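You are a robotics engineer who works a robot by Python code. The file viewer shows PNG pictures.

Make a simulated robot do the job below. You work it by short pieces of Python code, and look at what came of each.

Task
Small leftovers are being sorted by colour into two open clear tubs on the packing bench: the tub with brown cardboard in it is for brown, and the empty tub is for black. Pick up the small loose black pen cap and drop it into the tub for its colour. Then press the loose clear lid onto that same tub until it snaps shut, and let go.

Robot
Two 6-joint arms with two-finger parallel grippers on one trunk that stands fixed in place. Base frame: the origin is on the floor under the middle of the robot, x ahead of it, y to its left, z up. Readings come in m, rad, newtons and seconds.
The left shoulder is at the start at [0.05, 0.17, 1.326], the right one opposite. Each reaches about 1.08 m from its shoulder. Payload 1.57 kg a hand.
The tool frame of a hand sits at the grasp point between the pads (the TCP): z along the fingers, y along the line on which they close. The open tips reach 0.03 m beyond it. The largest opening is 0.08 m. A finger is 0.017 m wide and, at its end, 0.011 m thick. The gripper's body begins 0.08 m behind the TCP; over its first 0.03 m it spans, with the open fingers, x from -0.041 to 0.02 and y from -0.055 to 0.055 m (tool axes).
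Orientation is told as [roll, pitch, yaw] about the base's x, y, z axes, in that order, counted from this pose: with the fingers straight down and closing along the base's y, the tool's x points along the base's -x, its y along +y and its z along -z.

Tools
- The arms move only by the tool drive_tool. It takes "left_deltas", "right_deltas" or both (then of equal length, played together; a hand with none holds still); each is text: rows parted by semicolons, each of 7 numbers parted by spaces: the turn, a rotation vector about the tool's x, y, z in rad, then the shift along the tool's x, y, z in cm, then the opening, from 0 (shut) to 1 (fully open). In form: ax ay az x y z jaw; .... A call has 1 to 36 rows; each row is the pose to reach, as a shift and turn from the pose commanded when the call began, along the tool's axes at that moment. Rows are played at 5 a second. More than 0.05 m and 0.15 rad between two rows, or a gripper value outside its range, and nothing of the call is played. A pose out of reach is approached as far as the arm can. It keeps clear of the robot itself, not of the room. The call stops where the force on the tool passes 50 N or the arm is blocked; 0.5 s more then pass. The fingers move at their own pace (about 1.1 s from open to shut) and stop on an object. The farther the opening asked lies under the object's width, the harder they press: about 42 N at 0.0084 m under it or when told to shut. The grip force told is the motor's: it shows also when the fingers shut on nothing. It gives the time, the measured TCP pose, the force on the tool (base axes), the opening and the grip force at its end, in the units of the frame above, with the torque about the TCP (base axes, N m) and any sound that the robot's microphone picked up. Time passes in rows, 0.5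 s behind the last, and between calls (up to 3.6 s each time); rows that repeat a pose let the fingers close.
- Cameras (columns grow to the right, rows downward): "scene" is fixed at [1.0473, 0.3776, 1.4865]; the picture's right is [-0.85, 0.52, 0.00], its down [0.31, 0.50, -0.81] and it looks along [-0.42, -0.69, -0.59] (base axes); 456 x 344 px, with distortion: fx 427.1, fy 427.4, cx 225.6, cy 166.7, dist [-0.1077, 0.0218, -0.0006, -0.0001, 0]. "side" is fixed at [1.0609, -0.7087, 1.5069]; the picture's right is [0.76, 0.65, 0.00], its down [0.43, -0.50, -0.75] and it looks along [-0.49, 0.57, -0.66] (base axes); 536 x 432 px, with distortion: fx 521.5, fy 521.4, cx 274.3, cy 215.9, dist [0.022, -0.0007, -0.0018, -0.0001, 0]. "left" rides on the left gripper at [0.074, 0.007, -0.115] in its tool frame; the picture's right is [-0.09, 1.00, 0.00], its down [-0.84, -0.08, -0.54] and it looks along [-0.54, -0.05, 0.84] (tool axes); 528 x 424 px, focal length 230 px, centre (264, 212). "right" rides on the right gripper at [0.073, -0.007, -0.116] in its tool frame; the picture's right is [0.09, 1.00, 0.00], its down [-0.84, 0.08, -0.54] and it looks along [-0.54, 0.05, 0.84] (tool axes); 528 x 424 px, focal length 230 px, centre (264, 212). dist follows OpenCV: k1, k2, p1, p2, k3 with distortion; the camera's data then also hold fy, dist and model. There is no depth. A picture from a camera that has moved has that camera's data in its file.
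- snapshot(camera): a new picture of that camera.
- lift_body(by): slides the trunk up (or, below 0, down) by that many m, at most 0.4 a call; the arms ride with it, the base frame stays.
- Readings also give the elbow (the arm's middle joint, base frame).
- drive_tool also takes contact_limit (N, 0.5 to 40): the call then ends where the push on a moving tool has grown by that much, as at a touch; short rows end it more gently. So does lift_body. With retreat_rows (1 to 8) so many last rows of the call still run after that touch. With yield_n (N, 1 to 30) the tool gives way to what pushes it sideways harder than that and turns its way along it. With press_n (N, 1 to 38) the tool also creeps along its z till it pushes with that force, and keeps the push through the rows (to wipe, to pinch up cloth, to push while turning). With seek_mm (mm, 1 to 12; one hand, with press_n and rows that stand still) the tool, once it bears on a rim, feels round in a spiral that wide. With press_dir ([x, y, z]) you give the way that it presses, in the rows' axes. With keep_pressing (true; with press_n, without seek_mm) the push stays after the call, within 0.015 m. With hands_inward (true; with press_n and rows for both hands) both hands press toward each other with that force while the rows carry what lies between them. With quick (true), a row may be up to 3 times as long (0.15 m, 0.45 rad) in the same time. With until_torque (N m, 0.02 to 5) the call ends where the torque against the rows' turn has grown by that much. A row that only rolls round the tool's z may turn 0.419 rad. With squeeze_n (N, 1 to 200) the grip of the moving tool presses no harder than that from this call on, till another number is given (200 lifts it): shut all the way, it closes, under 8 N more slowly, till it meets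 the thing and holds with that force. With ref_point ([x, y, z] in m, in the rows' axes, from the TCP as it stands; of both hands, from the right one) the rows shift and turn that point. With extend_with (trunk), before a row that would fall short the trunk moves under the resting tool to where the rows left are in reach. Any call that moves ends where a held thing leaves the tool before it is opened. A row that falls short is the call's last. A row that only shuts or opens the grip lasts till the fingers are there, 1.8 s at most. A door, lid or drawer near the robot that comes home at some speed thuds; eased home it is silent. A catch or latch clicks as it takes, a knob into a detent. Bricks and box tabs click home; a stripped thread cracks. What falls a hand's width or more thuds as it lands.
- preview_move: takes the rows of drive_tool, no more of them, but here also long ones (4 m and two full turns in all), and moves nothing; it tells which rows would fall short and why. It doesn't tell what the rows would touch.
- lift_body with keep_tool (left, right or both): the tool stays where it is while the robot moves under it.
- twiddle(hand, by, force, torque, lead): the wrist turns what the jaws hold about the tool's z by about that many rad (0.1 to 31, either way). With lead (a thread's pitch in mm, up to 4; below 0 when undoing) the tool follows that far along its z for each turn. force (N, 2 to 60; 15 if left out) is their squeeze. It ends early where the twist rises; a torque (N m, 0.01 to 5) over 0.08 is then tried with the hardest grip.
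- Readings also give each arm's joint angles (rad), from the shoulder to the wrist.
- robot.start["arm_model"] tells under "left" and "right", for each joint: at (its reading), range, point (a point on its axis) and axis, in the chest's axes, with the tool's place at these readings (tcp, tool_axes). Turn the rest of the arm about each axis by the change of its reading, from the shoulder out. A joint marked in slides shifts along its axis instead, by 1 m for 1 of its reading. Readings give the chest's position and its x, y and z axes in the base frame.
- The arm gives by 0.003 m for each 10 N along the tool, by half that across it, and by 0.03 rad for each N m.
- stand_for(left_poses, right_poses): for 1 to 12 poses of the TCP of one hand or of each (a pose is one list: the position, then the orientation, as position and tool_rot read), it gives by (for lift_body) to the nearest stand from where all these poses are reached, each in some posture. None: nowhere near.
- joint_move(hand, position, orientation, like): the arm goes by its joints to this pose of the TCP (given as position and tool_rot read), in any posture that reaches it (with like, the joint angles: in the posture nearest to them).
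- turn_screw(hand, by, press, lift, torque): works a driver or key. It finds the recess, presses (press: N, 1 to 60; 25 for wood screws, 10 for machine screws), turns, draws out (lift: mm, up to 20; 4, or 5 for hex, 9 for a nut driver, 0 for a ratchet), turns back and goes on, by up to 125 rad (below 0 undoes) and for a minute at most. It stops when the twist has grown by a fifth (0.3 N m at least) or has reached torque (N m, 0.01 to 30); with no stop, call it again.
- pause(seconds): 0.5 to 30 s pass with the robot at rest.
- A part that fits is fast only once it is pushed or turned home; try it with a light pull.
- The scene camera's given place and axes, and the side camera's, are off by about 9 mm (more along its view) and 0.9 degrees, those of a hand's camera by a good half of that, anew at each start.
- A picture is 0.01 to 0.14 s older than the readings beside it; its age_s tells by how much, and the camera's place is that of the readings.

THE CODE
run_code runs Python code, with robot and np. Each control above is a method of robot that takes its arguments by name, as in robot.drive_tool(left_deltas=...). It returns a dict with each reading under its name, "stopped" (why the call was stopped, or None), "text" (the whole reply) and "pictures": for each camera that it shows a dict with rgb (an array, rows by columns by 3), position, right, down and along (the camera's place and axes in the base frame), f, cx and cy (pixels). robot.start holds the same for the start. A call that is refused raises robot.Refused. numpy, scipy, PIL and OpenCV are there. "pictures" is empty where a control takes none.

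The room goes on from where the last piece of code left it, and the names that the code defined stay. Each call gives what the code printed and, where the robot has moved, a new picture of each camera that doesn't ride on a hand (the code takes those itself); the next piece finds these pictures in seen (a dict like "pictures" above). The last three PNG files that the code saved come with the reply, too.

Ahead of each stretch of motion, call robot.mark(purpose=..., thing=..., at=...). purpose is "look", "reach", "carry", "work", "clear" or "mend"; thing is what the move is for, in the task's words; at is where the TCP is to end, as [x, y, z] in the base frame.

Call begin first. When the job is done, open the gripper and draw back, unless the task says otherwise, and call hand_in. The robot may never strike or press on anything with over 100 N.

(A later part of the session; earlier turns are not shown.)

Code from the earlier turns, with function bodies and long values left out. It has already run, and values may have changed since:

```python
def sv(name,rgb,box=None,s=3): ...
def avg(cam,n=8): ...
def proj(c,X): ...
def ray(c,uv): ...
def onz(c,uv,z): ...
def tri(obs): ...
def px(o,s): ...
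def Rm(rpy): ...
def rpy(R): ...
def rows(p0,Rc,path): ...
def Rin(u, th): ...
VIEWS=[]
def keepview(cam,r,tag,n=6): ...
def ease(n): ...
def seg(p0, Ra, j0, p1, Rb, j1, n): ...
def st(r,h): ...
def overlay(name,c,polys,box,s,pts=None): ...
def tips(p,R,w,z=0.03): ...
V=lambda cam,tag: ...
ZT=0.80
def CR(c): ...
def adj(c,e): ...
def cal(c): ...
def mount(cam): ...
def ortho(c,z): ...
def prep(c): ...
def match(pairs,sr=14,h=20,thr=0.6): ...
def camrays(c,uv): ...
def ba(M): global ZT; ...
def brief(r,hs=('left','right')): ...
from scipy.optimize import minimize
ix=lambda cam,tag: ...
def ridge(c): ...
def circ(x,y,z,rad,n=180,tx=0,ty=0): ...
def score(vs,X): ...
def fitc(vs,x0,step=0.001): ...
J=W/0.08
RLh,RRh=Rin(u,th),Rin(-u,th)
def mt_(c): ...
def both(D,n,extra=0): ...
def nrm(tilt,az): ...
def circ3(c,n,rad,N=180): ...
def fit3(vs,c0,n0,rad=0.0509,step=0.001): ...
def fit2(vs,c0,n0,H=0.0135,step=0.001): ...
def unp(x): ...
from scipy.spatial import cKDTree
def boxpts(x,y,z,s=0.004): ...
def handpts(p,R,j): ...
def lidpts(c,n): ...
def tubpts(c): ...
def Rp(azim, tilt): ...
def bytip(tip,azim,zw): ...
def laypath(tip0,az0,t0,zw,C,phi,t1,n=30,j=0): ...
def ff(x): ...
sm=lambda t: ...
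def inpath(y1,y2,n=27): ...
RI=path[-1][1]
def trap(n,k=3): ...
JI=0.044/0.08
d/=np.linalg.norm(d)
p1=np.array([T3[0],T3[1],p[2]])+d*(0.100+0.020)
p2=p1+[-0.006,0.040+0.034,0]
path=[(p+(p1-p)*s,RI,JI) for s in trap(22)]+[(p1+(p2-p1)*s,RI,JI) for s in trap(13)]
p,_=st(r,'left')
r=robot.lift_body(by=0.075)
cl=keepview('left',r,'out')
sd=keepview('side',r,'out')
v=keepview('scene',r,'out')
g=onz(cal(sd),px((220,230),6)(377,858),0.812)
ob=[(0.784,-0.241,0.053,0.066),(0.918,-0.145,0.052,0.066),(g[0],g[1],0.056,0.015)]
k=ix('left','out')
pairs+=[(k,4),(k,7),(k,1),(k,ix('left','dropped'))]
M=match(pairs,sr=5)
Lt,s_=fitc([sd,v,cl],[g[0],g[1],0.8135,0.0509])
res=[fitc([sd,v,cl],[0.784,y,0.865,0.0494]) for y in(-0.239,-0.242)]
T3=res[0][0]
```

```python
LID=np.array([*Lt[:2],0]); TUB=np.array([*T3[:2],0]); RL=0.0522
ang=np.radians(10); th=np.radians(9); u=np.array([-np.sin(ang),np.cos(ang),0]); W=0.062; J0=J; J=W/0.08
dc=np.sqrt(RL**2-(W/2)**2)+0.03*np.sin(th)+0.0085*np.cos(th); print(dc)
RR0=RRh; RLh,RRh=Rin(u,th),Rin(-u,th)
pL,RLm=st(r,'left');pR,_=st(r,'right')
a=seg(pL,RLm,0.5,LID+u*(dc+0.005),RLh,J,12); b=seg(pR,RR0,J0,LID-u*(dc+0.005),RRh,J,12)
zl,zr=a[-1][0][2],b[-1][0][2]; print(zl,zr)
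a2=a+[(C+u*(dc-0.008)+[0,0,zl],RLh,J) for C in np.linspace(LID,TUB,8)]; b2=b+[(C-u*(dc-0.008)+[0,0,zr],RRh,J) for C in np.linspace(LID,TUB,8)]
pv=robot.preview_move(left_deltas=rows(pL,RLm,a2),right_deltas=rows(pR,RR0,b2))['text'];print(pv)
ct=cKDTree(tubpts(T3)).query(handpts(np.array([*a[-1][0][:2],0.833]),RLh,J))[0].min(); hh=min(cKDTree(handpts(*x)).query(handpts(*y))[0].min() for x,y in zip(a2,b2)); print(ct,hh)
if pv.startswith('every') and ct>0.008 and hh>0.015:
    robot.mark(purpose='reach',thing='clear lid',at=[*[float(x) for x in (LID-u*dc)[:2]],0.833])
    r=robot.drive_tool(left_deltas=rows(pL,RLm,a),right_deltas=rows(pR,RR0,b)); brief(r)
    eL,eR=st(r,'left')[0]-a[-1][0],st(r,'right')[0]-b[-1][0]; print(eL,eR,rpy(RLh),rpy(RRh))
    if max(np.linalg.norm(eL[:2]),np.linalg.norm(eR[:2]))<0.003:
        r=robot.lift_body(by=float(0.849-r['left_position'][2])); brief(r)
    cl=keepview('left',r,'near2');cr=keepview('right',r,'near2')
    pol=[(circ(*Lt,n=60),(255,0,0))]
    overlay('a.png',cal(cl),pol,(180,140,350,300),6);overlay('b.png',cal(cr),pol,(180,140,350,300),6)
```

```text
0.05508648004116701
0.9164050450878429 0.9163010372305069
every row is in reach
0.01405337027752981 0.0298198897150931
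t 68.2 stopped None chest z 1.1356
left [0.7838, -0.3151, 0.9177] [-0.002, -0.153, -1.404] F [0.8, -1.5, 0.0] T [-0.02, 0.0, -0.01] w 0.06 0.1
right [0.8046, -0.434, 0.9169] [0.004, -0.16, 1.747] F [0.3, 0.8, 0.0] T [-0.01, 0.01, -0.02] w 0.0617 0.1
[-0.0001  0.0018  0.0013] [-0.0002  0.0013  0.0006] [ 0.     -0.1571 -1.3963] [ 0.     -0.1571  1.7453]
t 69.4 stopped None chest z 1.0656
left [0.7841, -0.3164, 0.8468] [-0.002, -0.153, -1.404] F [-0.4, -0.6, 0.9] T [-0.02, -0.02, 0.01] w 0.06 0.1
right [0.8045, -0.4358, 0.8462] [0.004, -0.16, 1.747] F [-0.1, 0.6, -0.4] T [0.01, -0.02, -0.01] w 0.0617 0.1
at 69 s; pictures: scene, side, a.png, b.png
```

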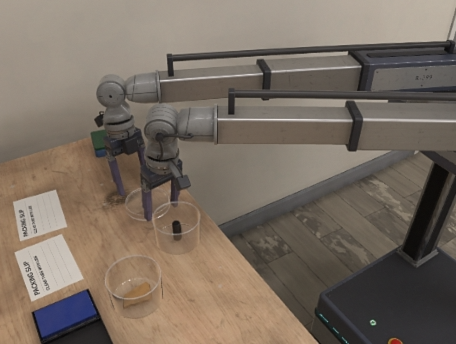

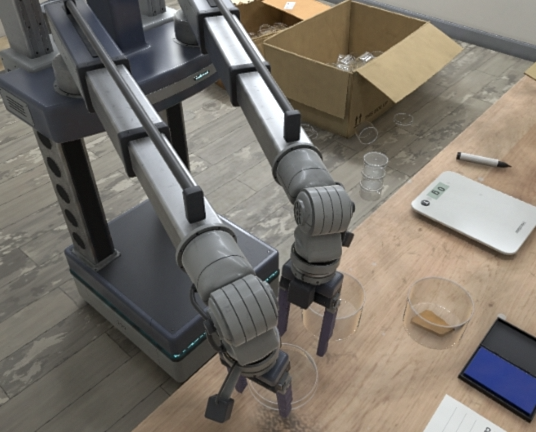

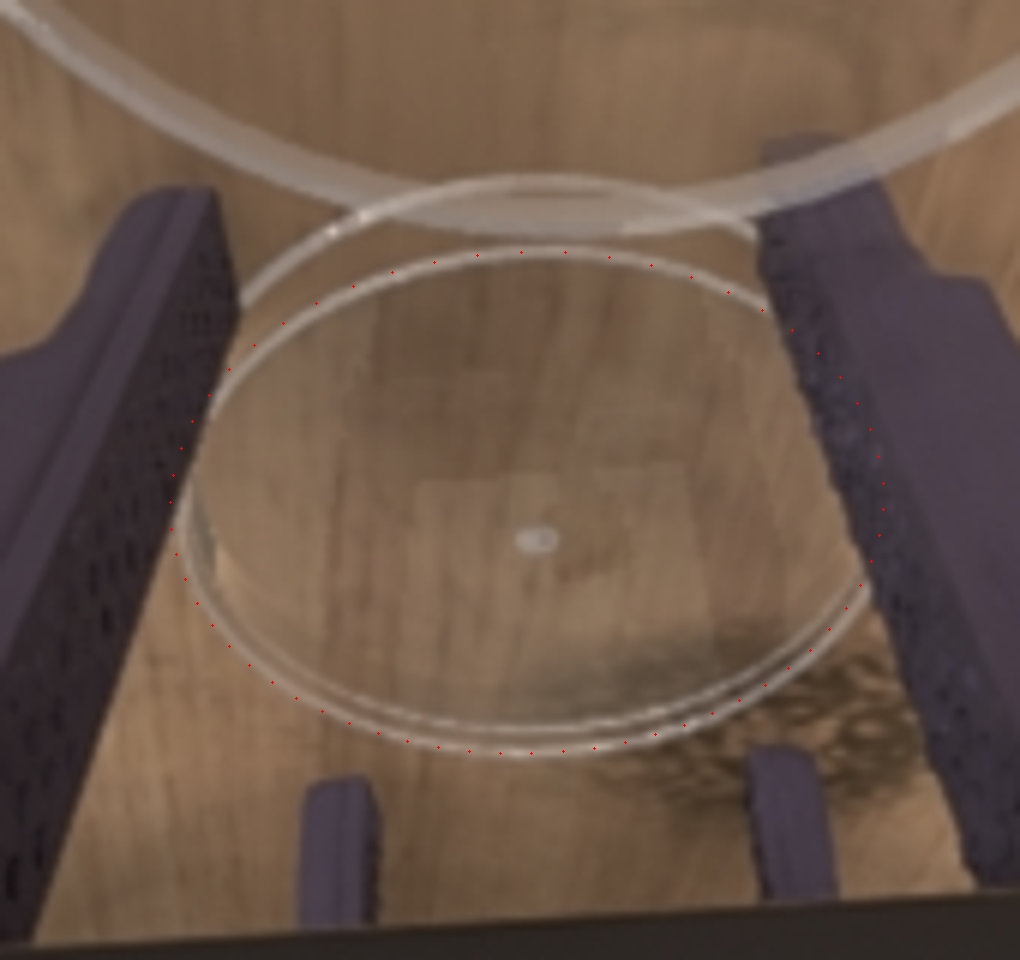

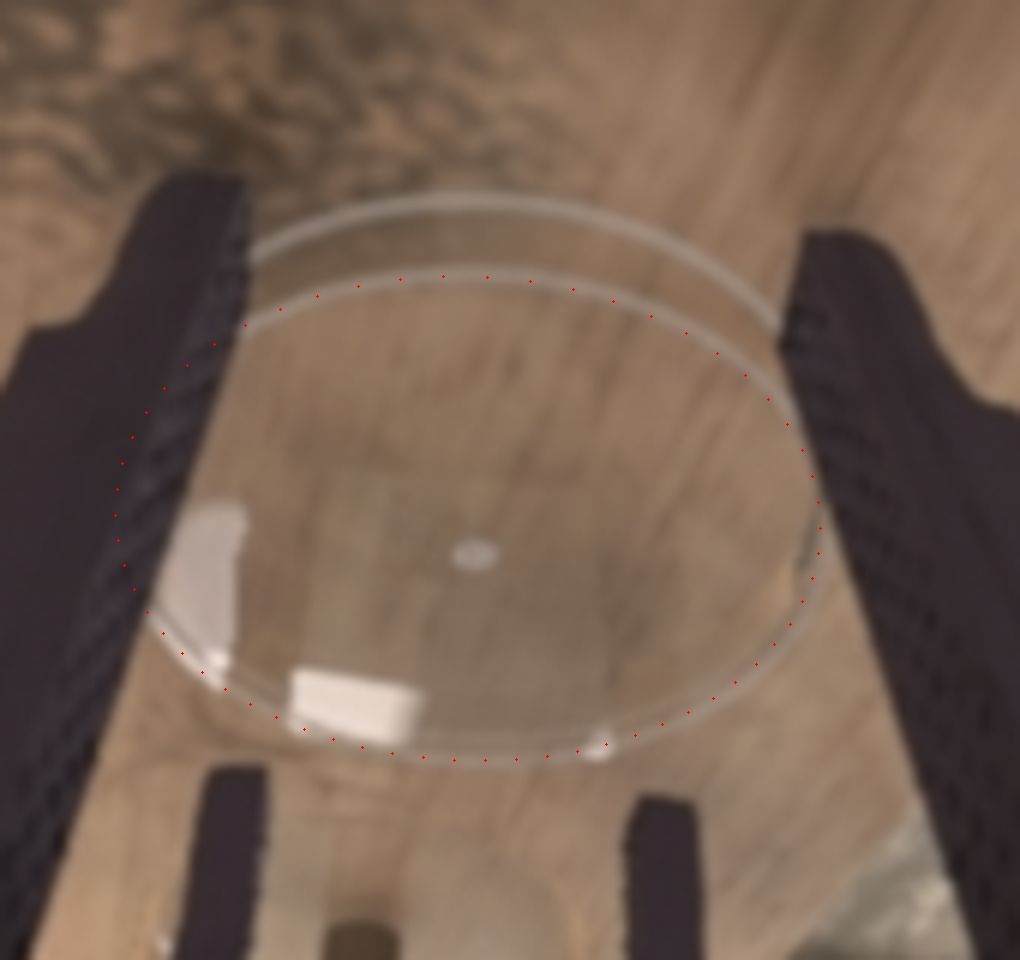

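```python
r=robot.lift_body(by=-0.013,contact_limit=5); brief(r)
if r['stopped'] is None:
    pL,_=st(r,'left');pR,_=st(r,'right')
    mid=RRh.T@((pL-pR)/2)
    still='; '.join(['0 0 0 0 0 0 %.4f'%J]*9)
    r=robot.drive_tool(left_deltas=still,right_deltas=still,press_n=14,hands_inward=True,ref_point=[float(x) for x in mid]); brief(r)
cl=keepview('left',r,'squeeze2'); sv('a.png',cl['rgb'],(180,140,350,300),6)
cr=keepview('right',r,'squeeze2'); sv('b.png',cr['rgb'],(180,140,350,300),6)
```

```text
t 71.0 stopped None chest z 1.0526
left [0.784, -0.3156, 0.8359] [-0.002, -0.153, -1.404] F [0.1, -0.2, 0.3] T [0.01, 0.01, -0.01] w 0.06 0.0
right [0.804, -0.4358, 0.8348] [0.004, -0.16, 1.747] F [0.2, 0.4, 0.1] T [0.0, 0.0, -0.06] w 0.0617 0.2
t 73.0 stopped None chest z 1.0527
left [0.7845, -0.3216, 0.8361] [-0.004, -0.137, -1.4] F [-2.5, 14.0, 4.5] T [0.31, 0.17, -0.14] w 0.0606 1.3
right [0.8048, -0.4305, 0.8355] [-0.001, -0.142, 1.741] F [5.8, -13.7, 4.5] T [-0.3, -0.21, -0.13] w 0.0623 2.2
left_mean force : [-3.12, 11.01, 3.29]
right_mean force : [3.98, -11.46, 2.5]
at 73 s; pictures: scene, side, a.png, b.png
```

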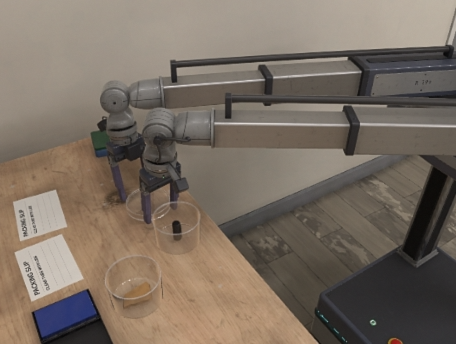

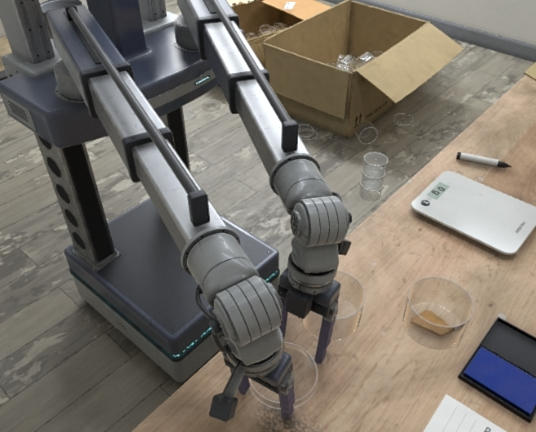

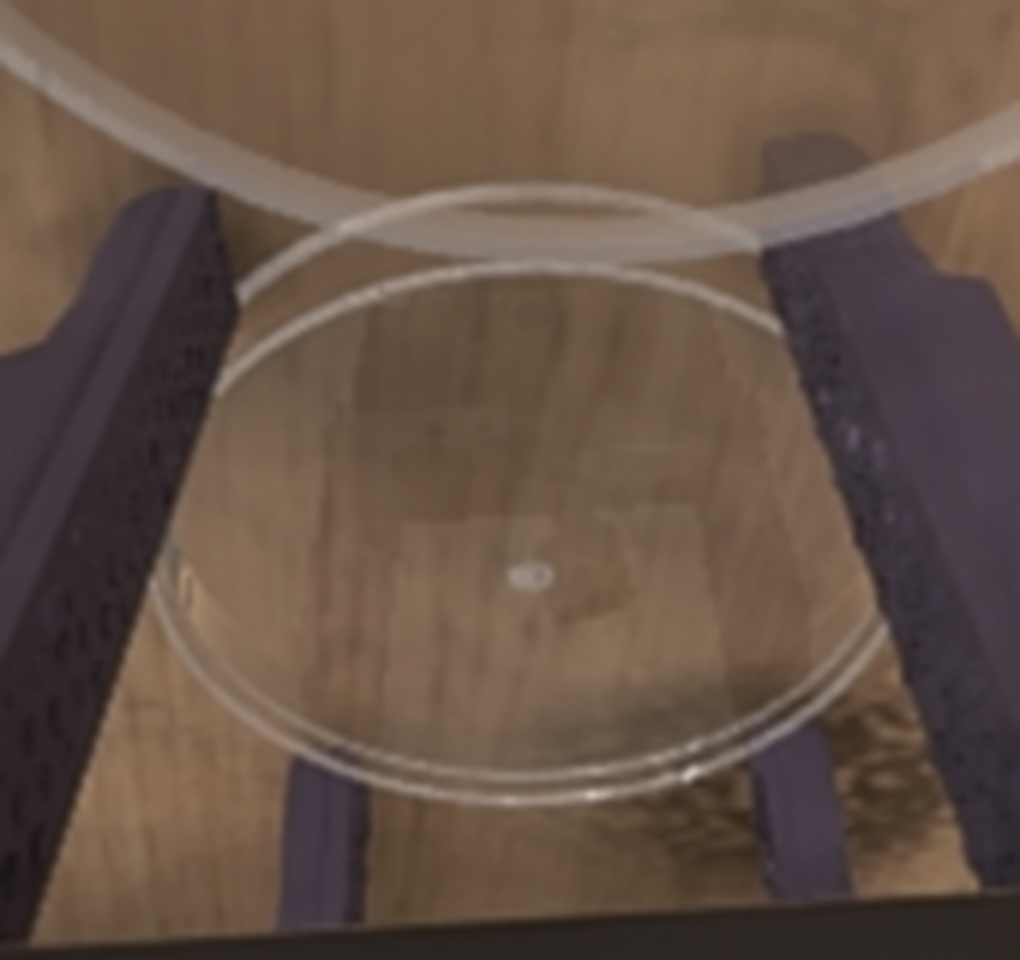

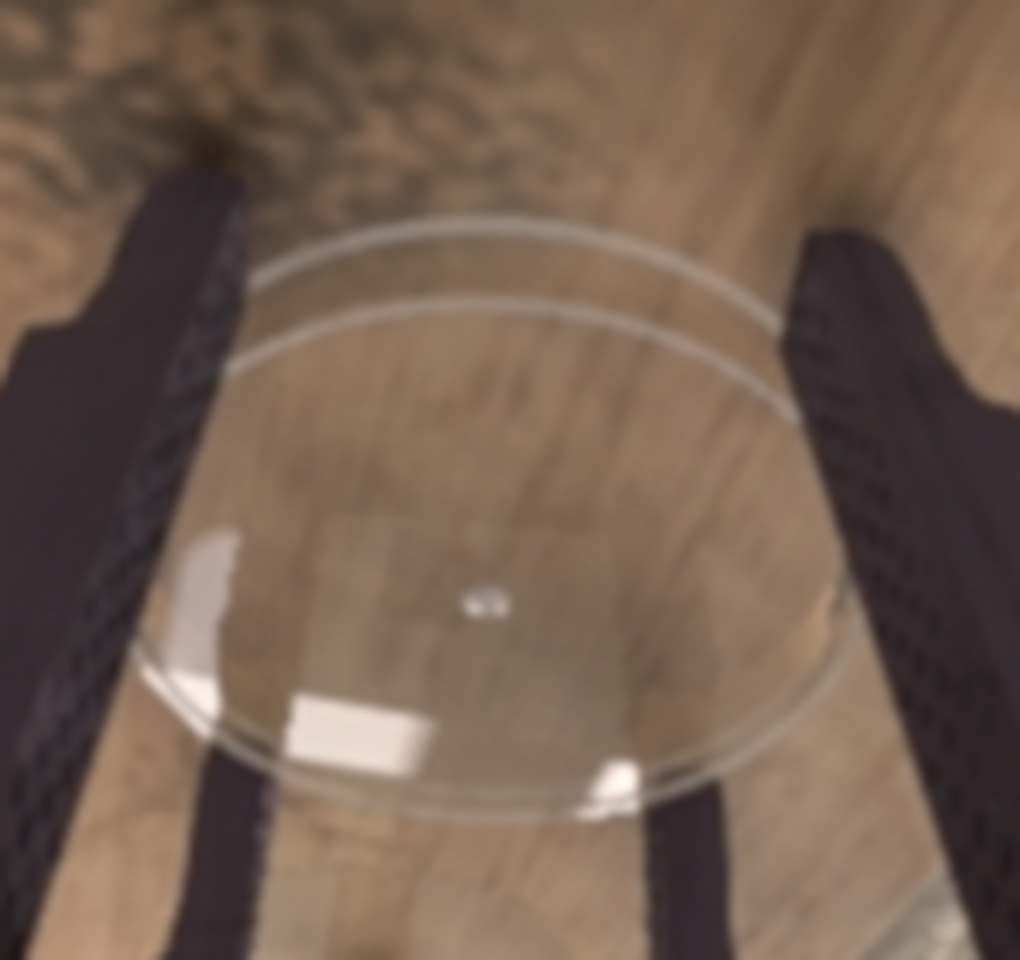

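```python
robot.mark(purpose='carry',thing='clear lid',at=[*[float(x) for x in (TUB-u*dc)[:2]],0.897])
r=robot.lift_body(by=0.079); brief(r)
def held(tag):
    cl=keepview('left',r,tag);cr=keepview('right',r,tag);v=keepview('scene',r,tag);sd=keepview('side',r,tag)
    m=(st(r,'left')[0]+st(r,'right')[0])/2
    res=[fit3([cl,cr,v,sd],m+[dx,dy,-0.021],np.array([0,0,1.])) for dx,dy in[(0,0),(.001,0),(0,.001),(-.001,-.001)]]; res.sort(key=lambda x:-x[2])
    print('lid',res[0],'mid',m,'rel',res[0][0]-m)
    return cl,cr,v,sd,res[0][0],res[0][1]
c0l,c0r=cl,cr
cl,cr,v,sd,Lc,Ln=held('lifted2')
sv('a.png',np.hstack([c0l['rgb'][150:290,190:340],cl['rgb'][150:290,190:340]]),s=4.5)
sv('b.png',np.hstack([c0r['rgb'][150:290,190:340],cr['rgb'][150:290,190:340]]),s=4.5)
```

```text
t 74.3 stopped None chest z 1.1337
left [0.7834, -0.3223, 0.9151] [-0.002, -0.133, -1.401] F [-4.7, 13.4, 0.0] T [0.39, 0.16, -0.24] w 0.0606 2.1
right [0.8029, -0.4296, 0.9147] [-0.002, -0.14, 1.739] F [4.2, -13.1, 0.5] T [-0.4, -0.15, 0.03] w 0.0623 3.1
lid (array([ 0.7936, -0.3751,  0.8924]), array([-0.0018, -0.0083,  1.    ]), np.float64(0.25753022918215174)) mid [ 0.7932 -0.376   0.9149] rel [ 0.0004  0.0008 -0.0225]
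at 74 s; pictures: scene, side, a.png, b.png
```

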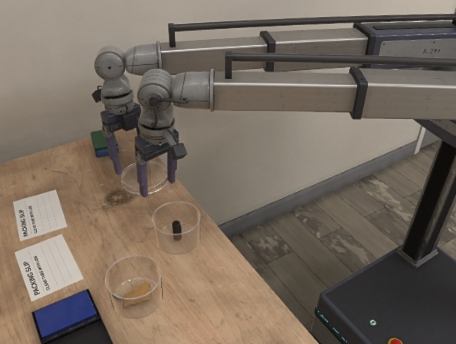

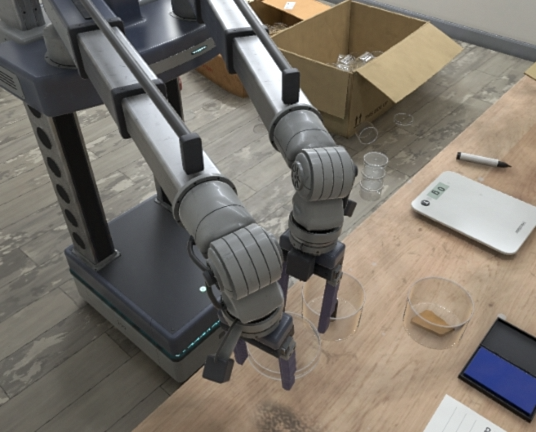

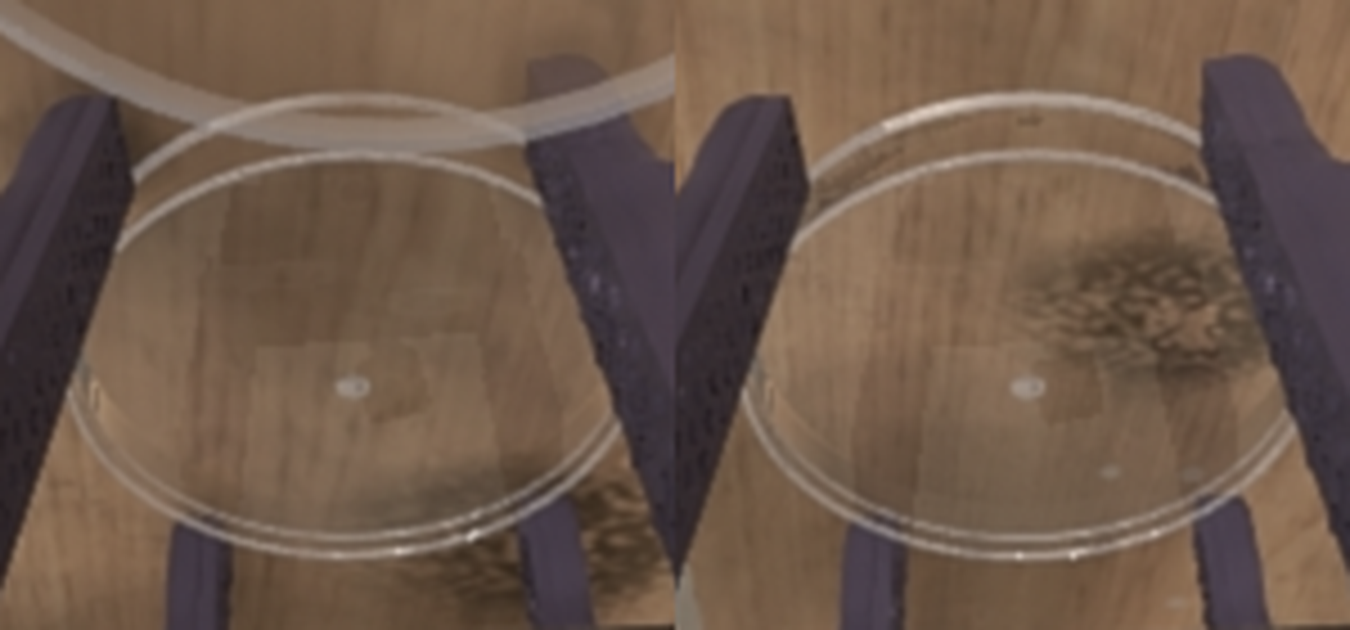

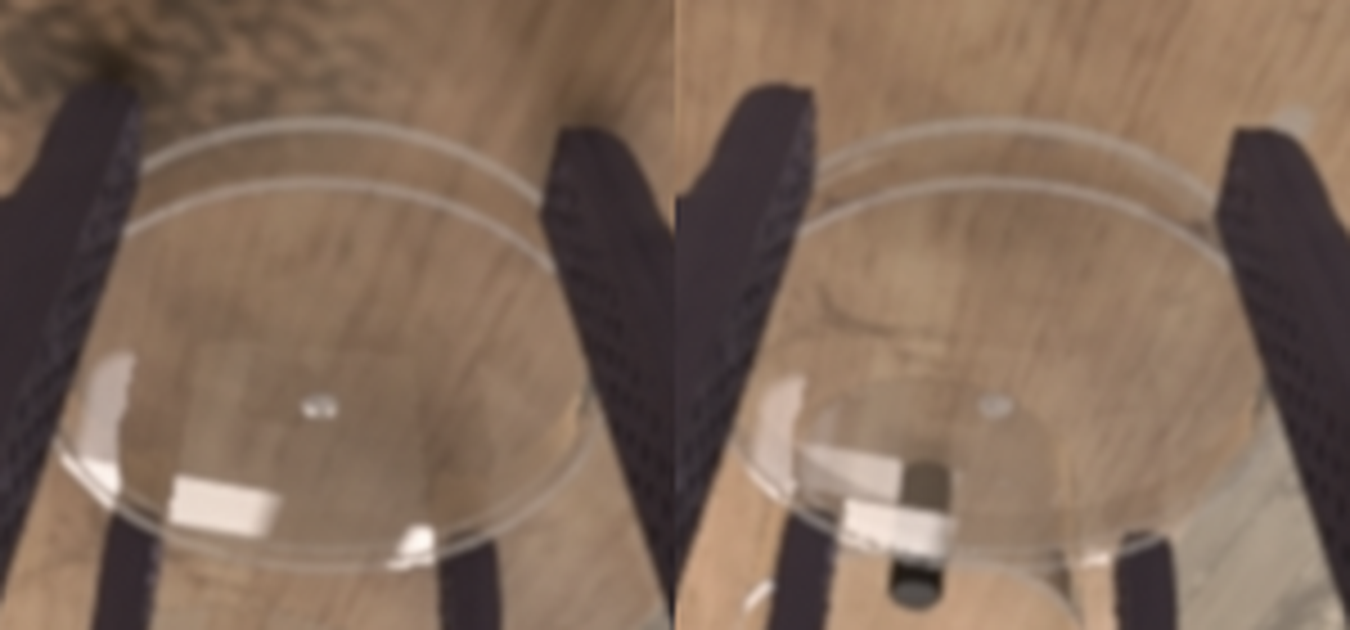

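```python
def carry(D,n,k=2,F=14):
    ss=trap(n,k)
    return robot.drive_tool(left_deltas=rows(np.zeros(3),RLh,[(D*s,RLh,J) for s in ss]),right_deltas=rows(np.zeros(3),RRh,[(D*s,RRh,J) for s in ss]),press_n=F,hands_inward=True,ref_point=[float(x) for x in mid])
D=np.r_[T3[:2]-Lc[:2],0]; D1=D/np.linalg.norm(D)*0.03
r=carry(D1,10); brief(r)
cl,cr,v,sd,Lc,Ln=held('carry1')
sv('a.png',np.hstack([c0l['rgb'][150:290,190:340],cl['rgb'][150:290,190:340]]),s=4.5)
sv('b.png',np.hstack([c0r['rgb'][150:290,190:340],cr['rgb'][150:290,190:340]]),s=4.5)
```

```text
t 76.8 stopped None chest z 1.131
left [0.7815, -0.2918, 0.9124] [-0.002, -0.133, -1.399] F [-4.2, 12.8, 0.5] T [0.36, 0.18, -0.19] w 0.0606 1.7
right [0.8005, -0.3997, 0.9148] [0.0, -0.138, 1.742] F [4.1, -13.1, -0.1] T [-0.42, -0.13, 0.03] w 0.0623 2.8
lid (array([ 0.7916, -0.346 ,  0.8927]), array([-0.0045,  0.0028,  1.    ]), np.float64(0.24769380912063457)) mid [ 0.791  -0.3458  0.9136] rel [ 0.0006 -0.0002 -0.0209]
at 77 s; pictures: scene, side, a.png, b.png
```

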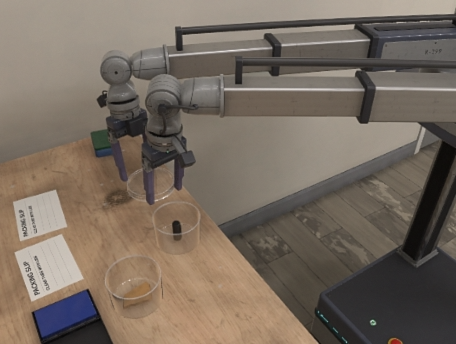

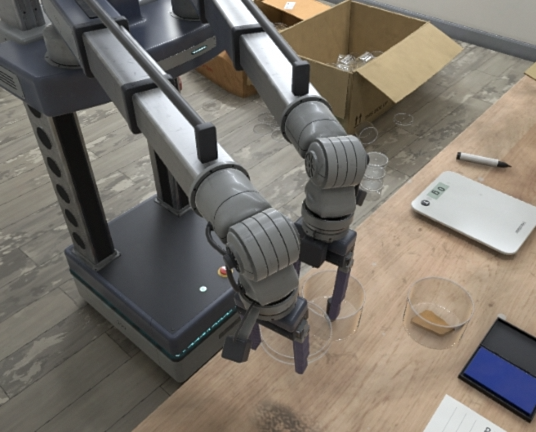

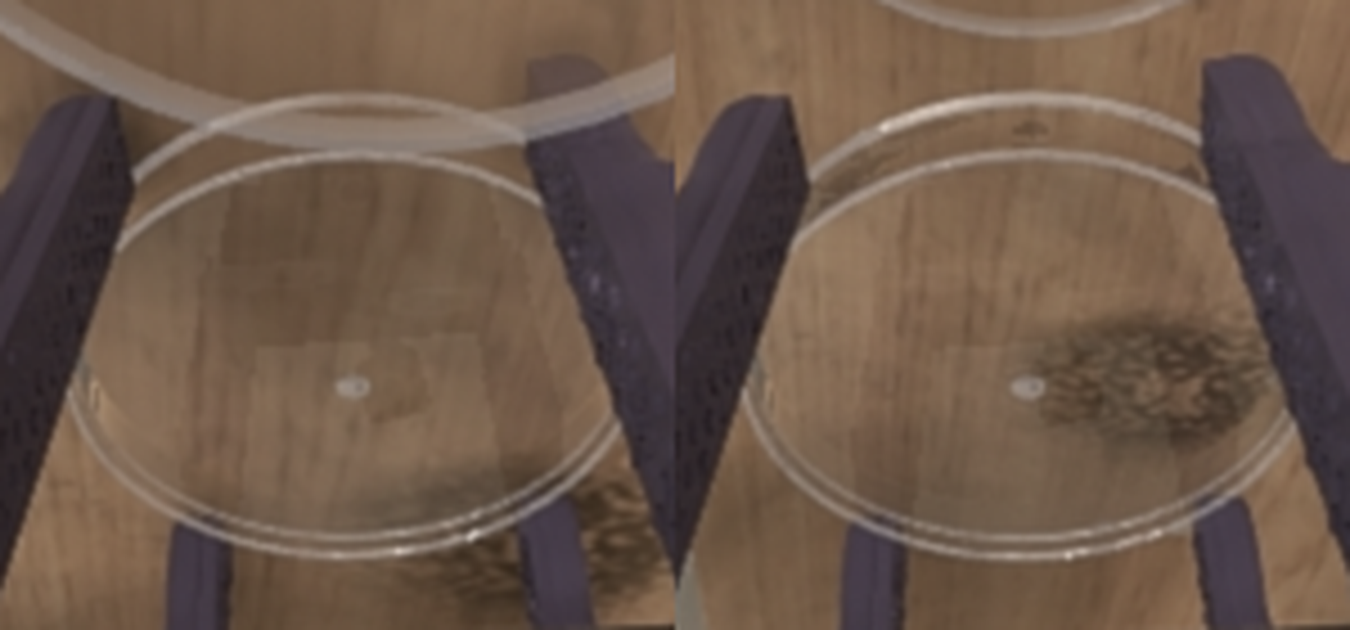

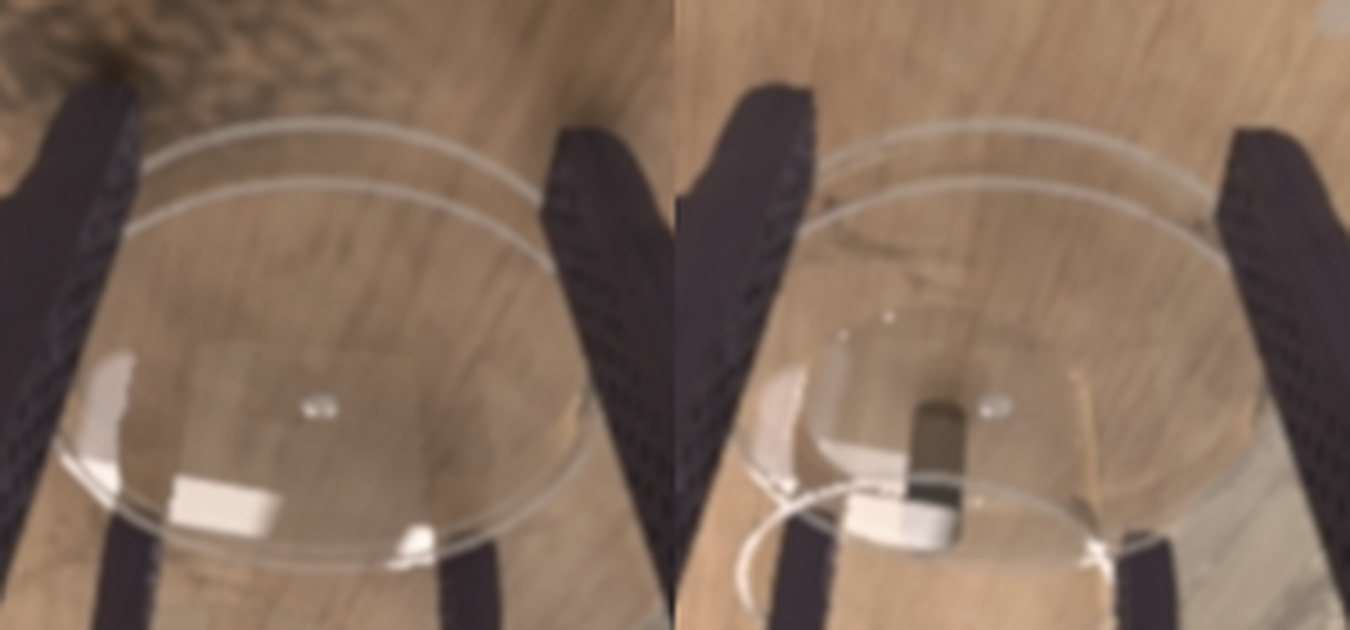

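```python
D=np.r_[T3[:2]-(Lc[:2]+[-0.0001,0.0003]),0]; print(D)
r=carry(D,32); brief(r)
cl,cr,v,sd,Lc,Ln=held('carry2')
print(T3)
sv('a.png',cl['rgb'],(180,100,350,300),6); sv('b.png',cr['rgb'],(180,100,350,300),6); sv('c.png',v['rgb'],(125,160,230,265),9)
```

```text
[-0.0081  0.1065  0.    ]
t 83.5 stopped None chest z 1.1311
left [0.7743, -0.185, 0.9145] [-0.002, -0.135, -1.401] F [-3.9, 13.7, 0.1] T [0.42, 0.12, -0.21] w 0.0606 3.3
right [0.7932, -0.2934, 0.9149] [-0.002, -0.138, 1.739] F [4.7, -13.9, 0.3] T [-0.39, -0.11, -0.03] w 0.0623 2.7
lid (array([ 0.7839, -0.2388,  0.8932]), array([-0.002 , -0.0031,  1.    ]), np.float64(0.23052805245449798)) mid [ 0.7837 -0.2392  0.9147] rel [ 0.0002  0.0004 -0.0215]
[ 0.7834 -0.2392  0.8651  0.0494]
at 84 s; pictures: scene, side, a.png, b.png, c.png
```

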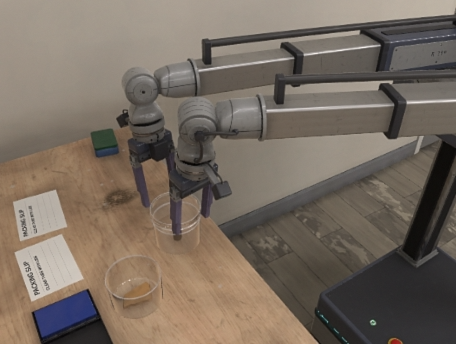

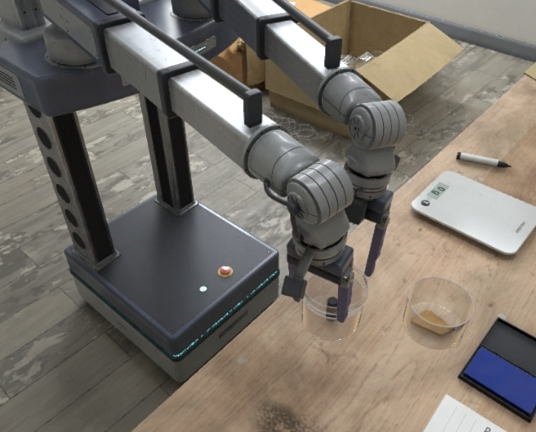

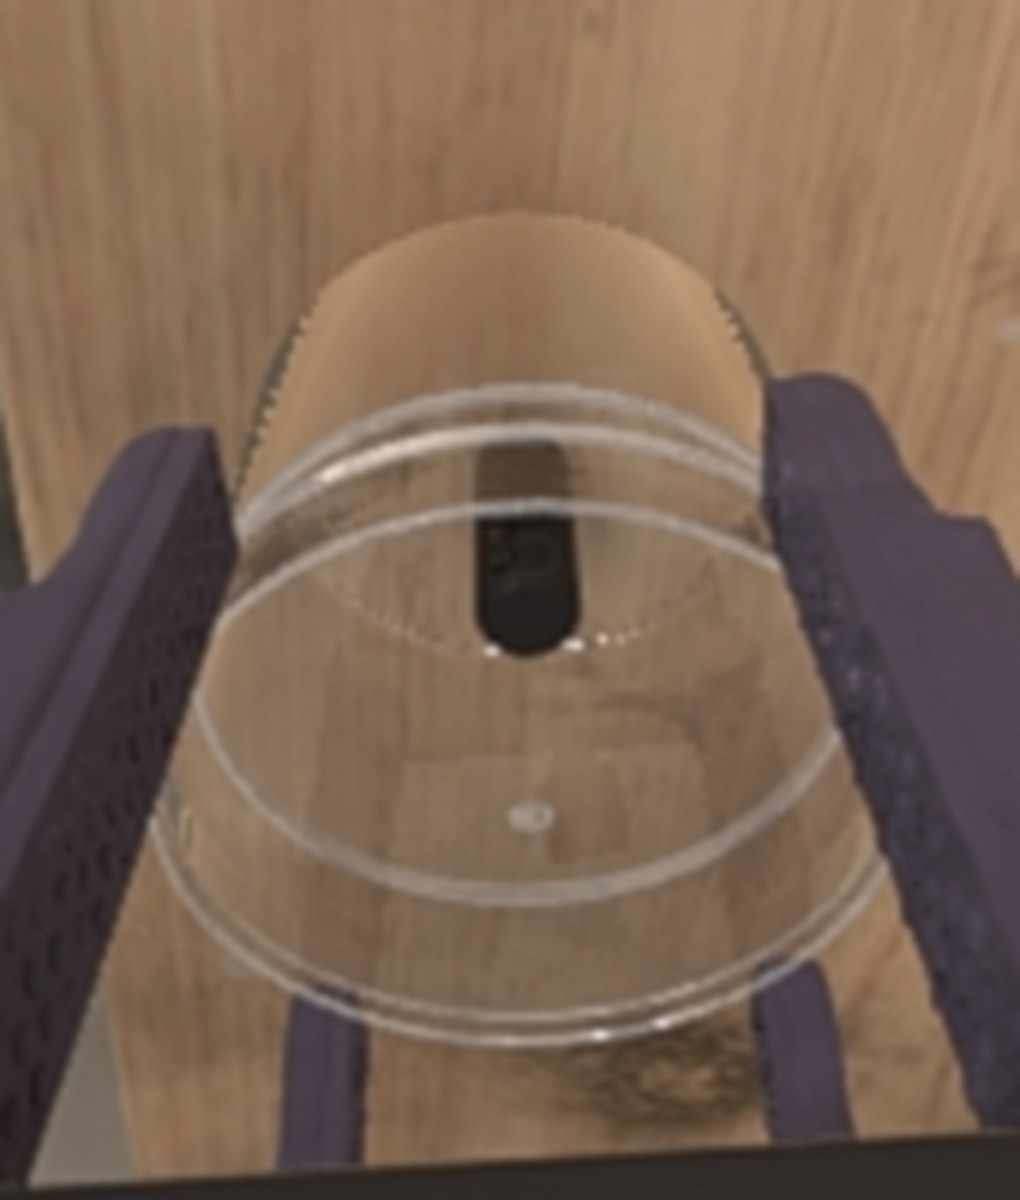

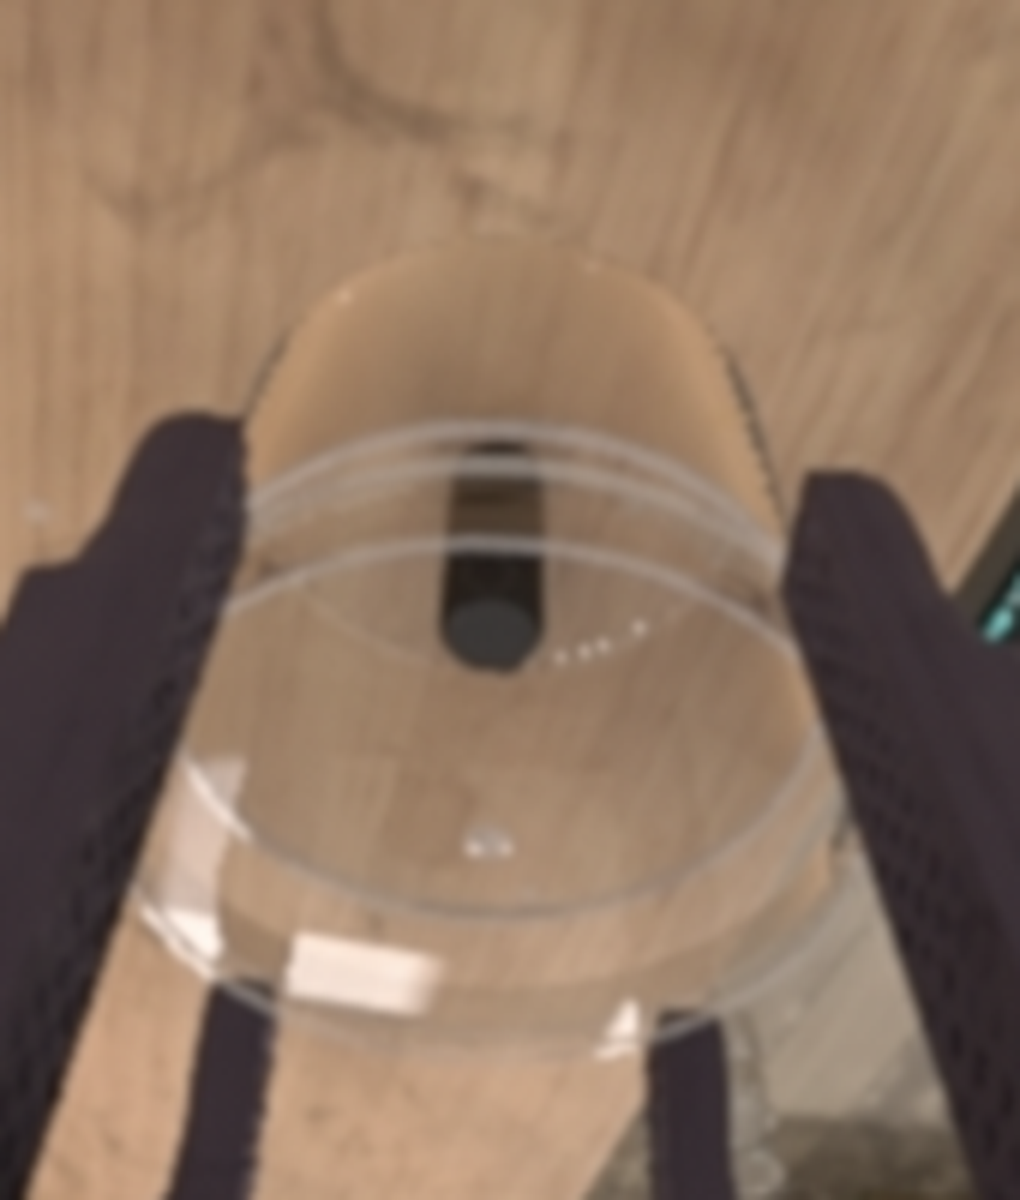

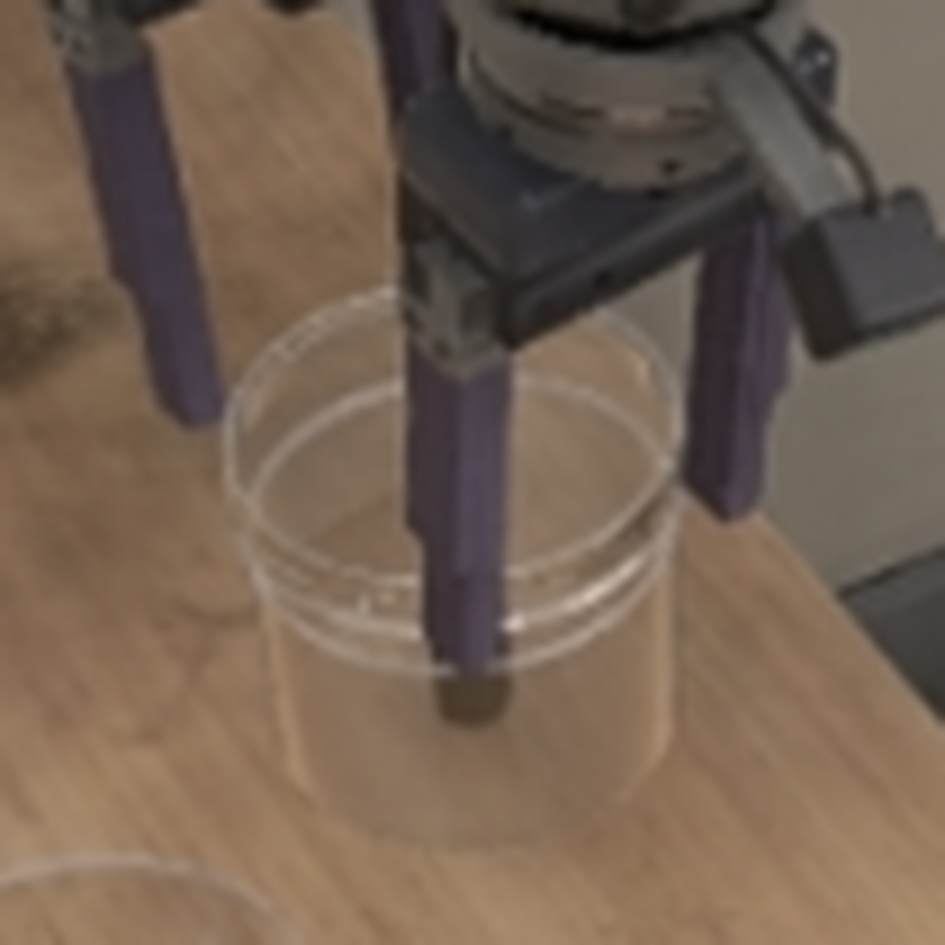

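```python
for vs,nm in [([cl,cr],'hands'),([v,sd],'fixed'),([cl,cr,v,sd],'all')]:
    a_,_=fitc(vs,[*Lc,0.0509],0.0005); b_,_=fitc(vs,T3,0.0005); print(nm,a_,b_,(a_-b_)*1000)
def fitxy(vs,x0):
    x0=np.array(x0); s=minimize(lambda x:-score(vs,circ(*x,*x0[2:])),x0[:2],method='Nelder-Mead',options=dict(initial_simplex=np.vstack([x0[:2],x0[:2]+0.0005*np.eye(2)]),xatol=1e-5,fatol=1e-6)); return s.x
for c in(cl,cr,v,sd): print(c['cam'],(fitxy([c],a_)-fitxy([c],b_))*1000)
```

```text
hands [ 0.784  -0.2388  0.8933  0.0509] [ 0.7839 -0.2383  0.8658  0.0496] [ 0.0999 -0.4918 27.533   1.3659]
fixed [ 0.7841 -0.2394  0.8919  0.0501] [ 0.7831 -0.2392  0.8647  0.0496] [ 1.0082 -0.2711 27.2769  0.544 ]
all [ 0.784  -0.2388  0.8932  0.0509] [ 0.7838 -0.2385  0.8655  0.0496] [ 0.1434 -0.3655 27.6964  1.3392]
left [ 0.0578 -0.3978]
right [ 0.1341 -0.5724]
scene [ 0.351 -0.217]
side [ 1.3351 -0.1483]
at 84 s; pictures: none, as the robot has not moved
```

```python
r=robot.lift_body(by=-0.019,contact_limit=3); brief(r)
cl,cr,v,sd,Lc,Ln=held('lower1')
sv('a.png',cl['rgb'],(180,100,350,300),6); sv('b.png',cr['rgb'],(180,100,350,300),6); sv('c.png',v['rgb'],(125,160,230,265),9)
```

```text
t 85.4 stopped None chest z 1.1142
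left [0.7741, -0.1841, 0.8938] [-0.002, -0.135, -1.401] F [-4.7, 13.1, -0.7] T [0.36, 0.12, -0.24] w 0.061 2.6
right [0.793, -0.2929, 0.8951] [-0.002, -0.138, 1.739] F [4.6, -13.2, 0.4] T [-0.38, -0.13, -0.03] w 0.0623 2.7
lid (array([ 0.7834, -0.2393,  0.8732]), array([ 0.0003, -0.0006,  1.    ]), np.float64(0.22522723470288586)) mid [ 0.7835 -0.2385  0.8944] rel [-0.0001 -0.0008 -0.0213]
at 85 s; pictures: scene, side, a.png, b.png, c.png
```

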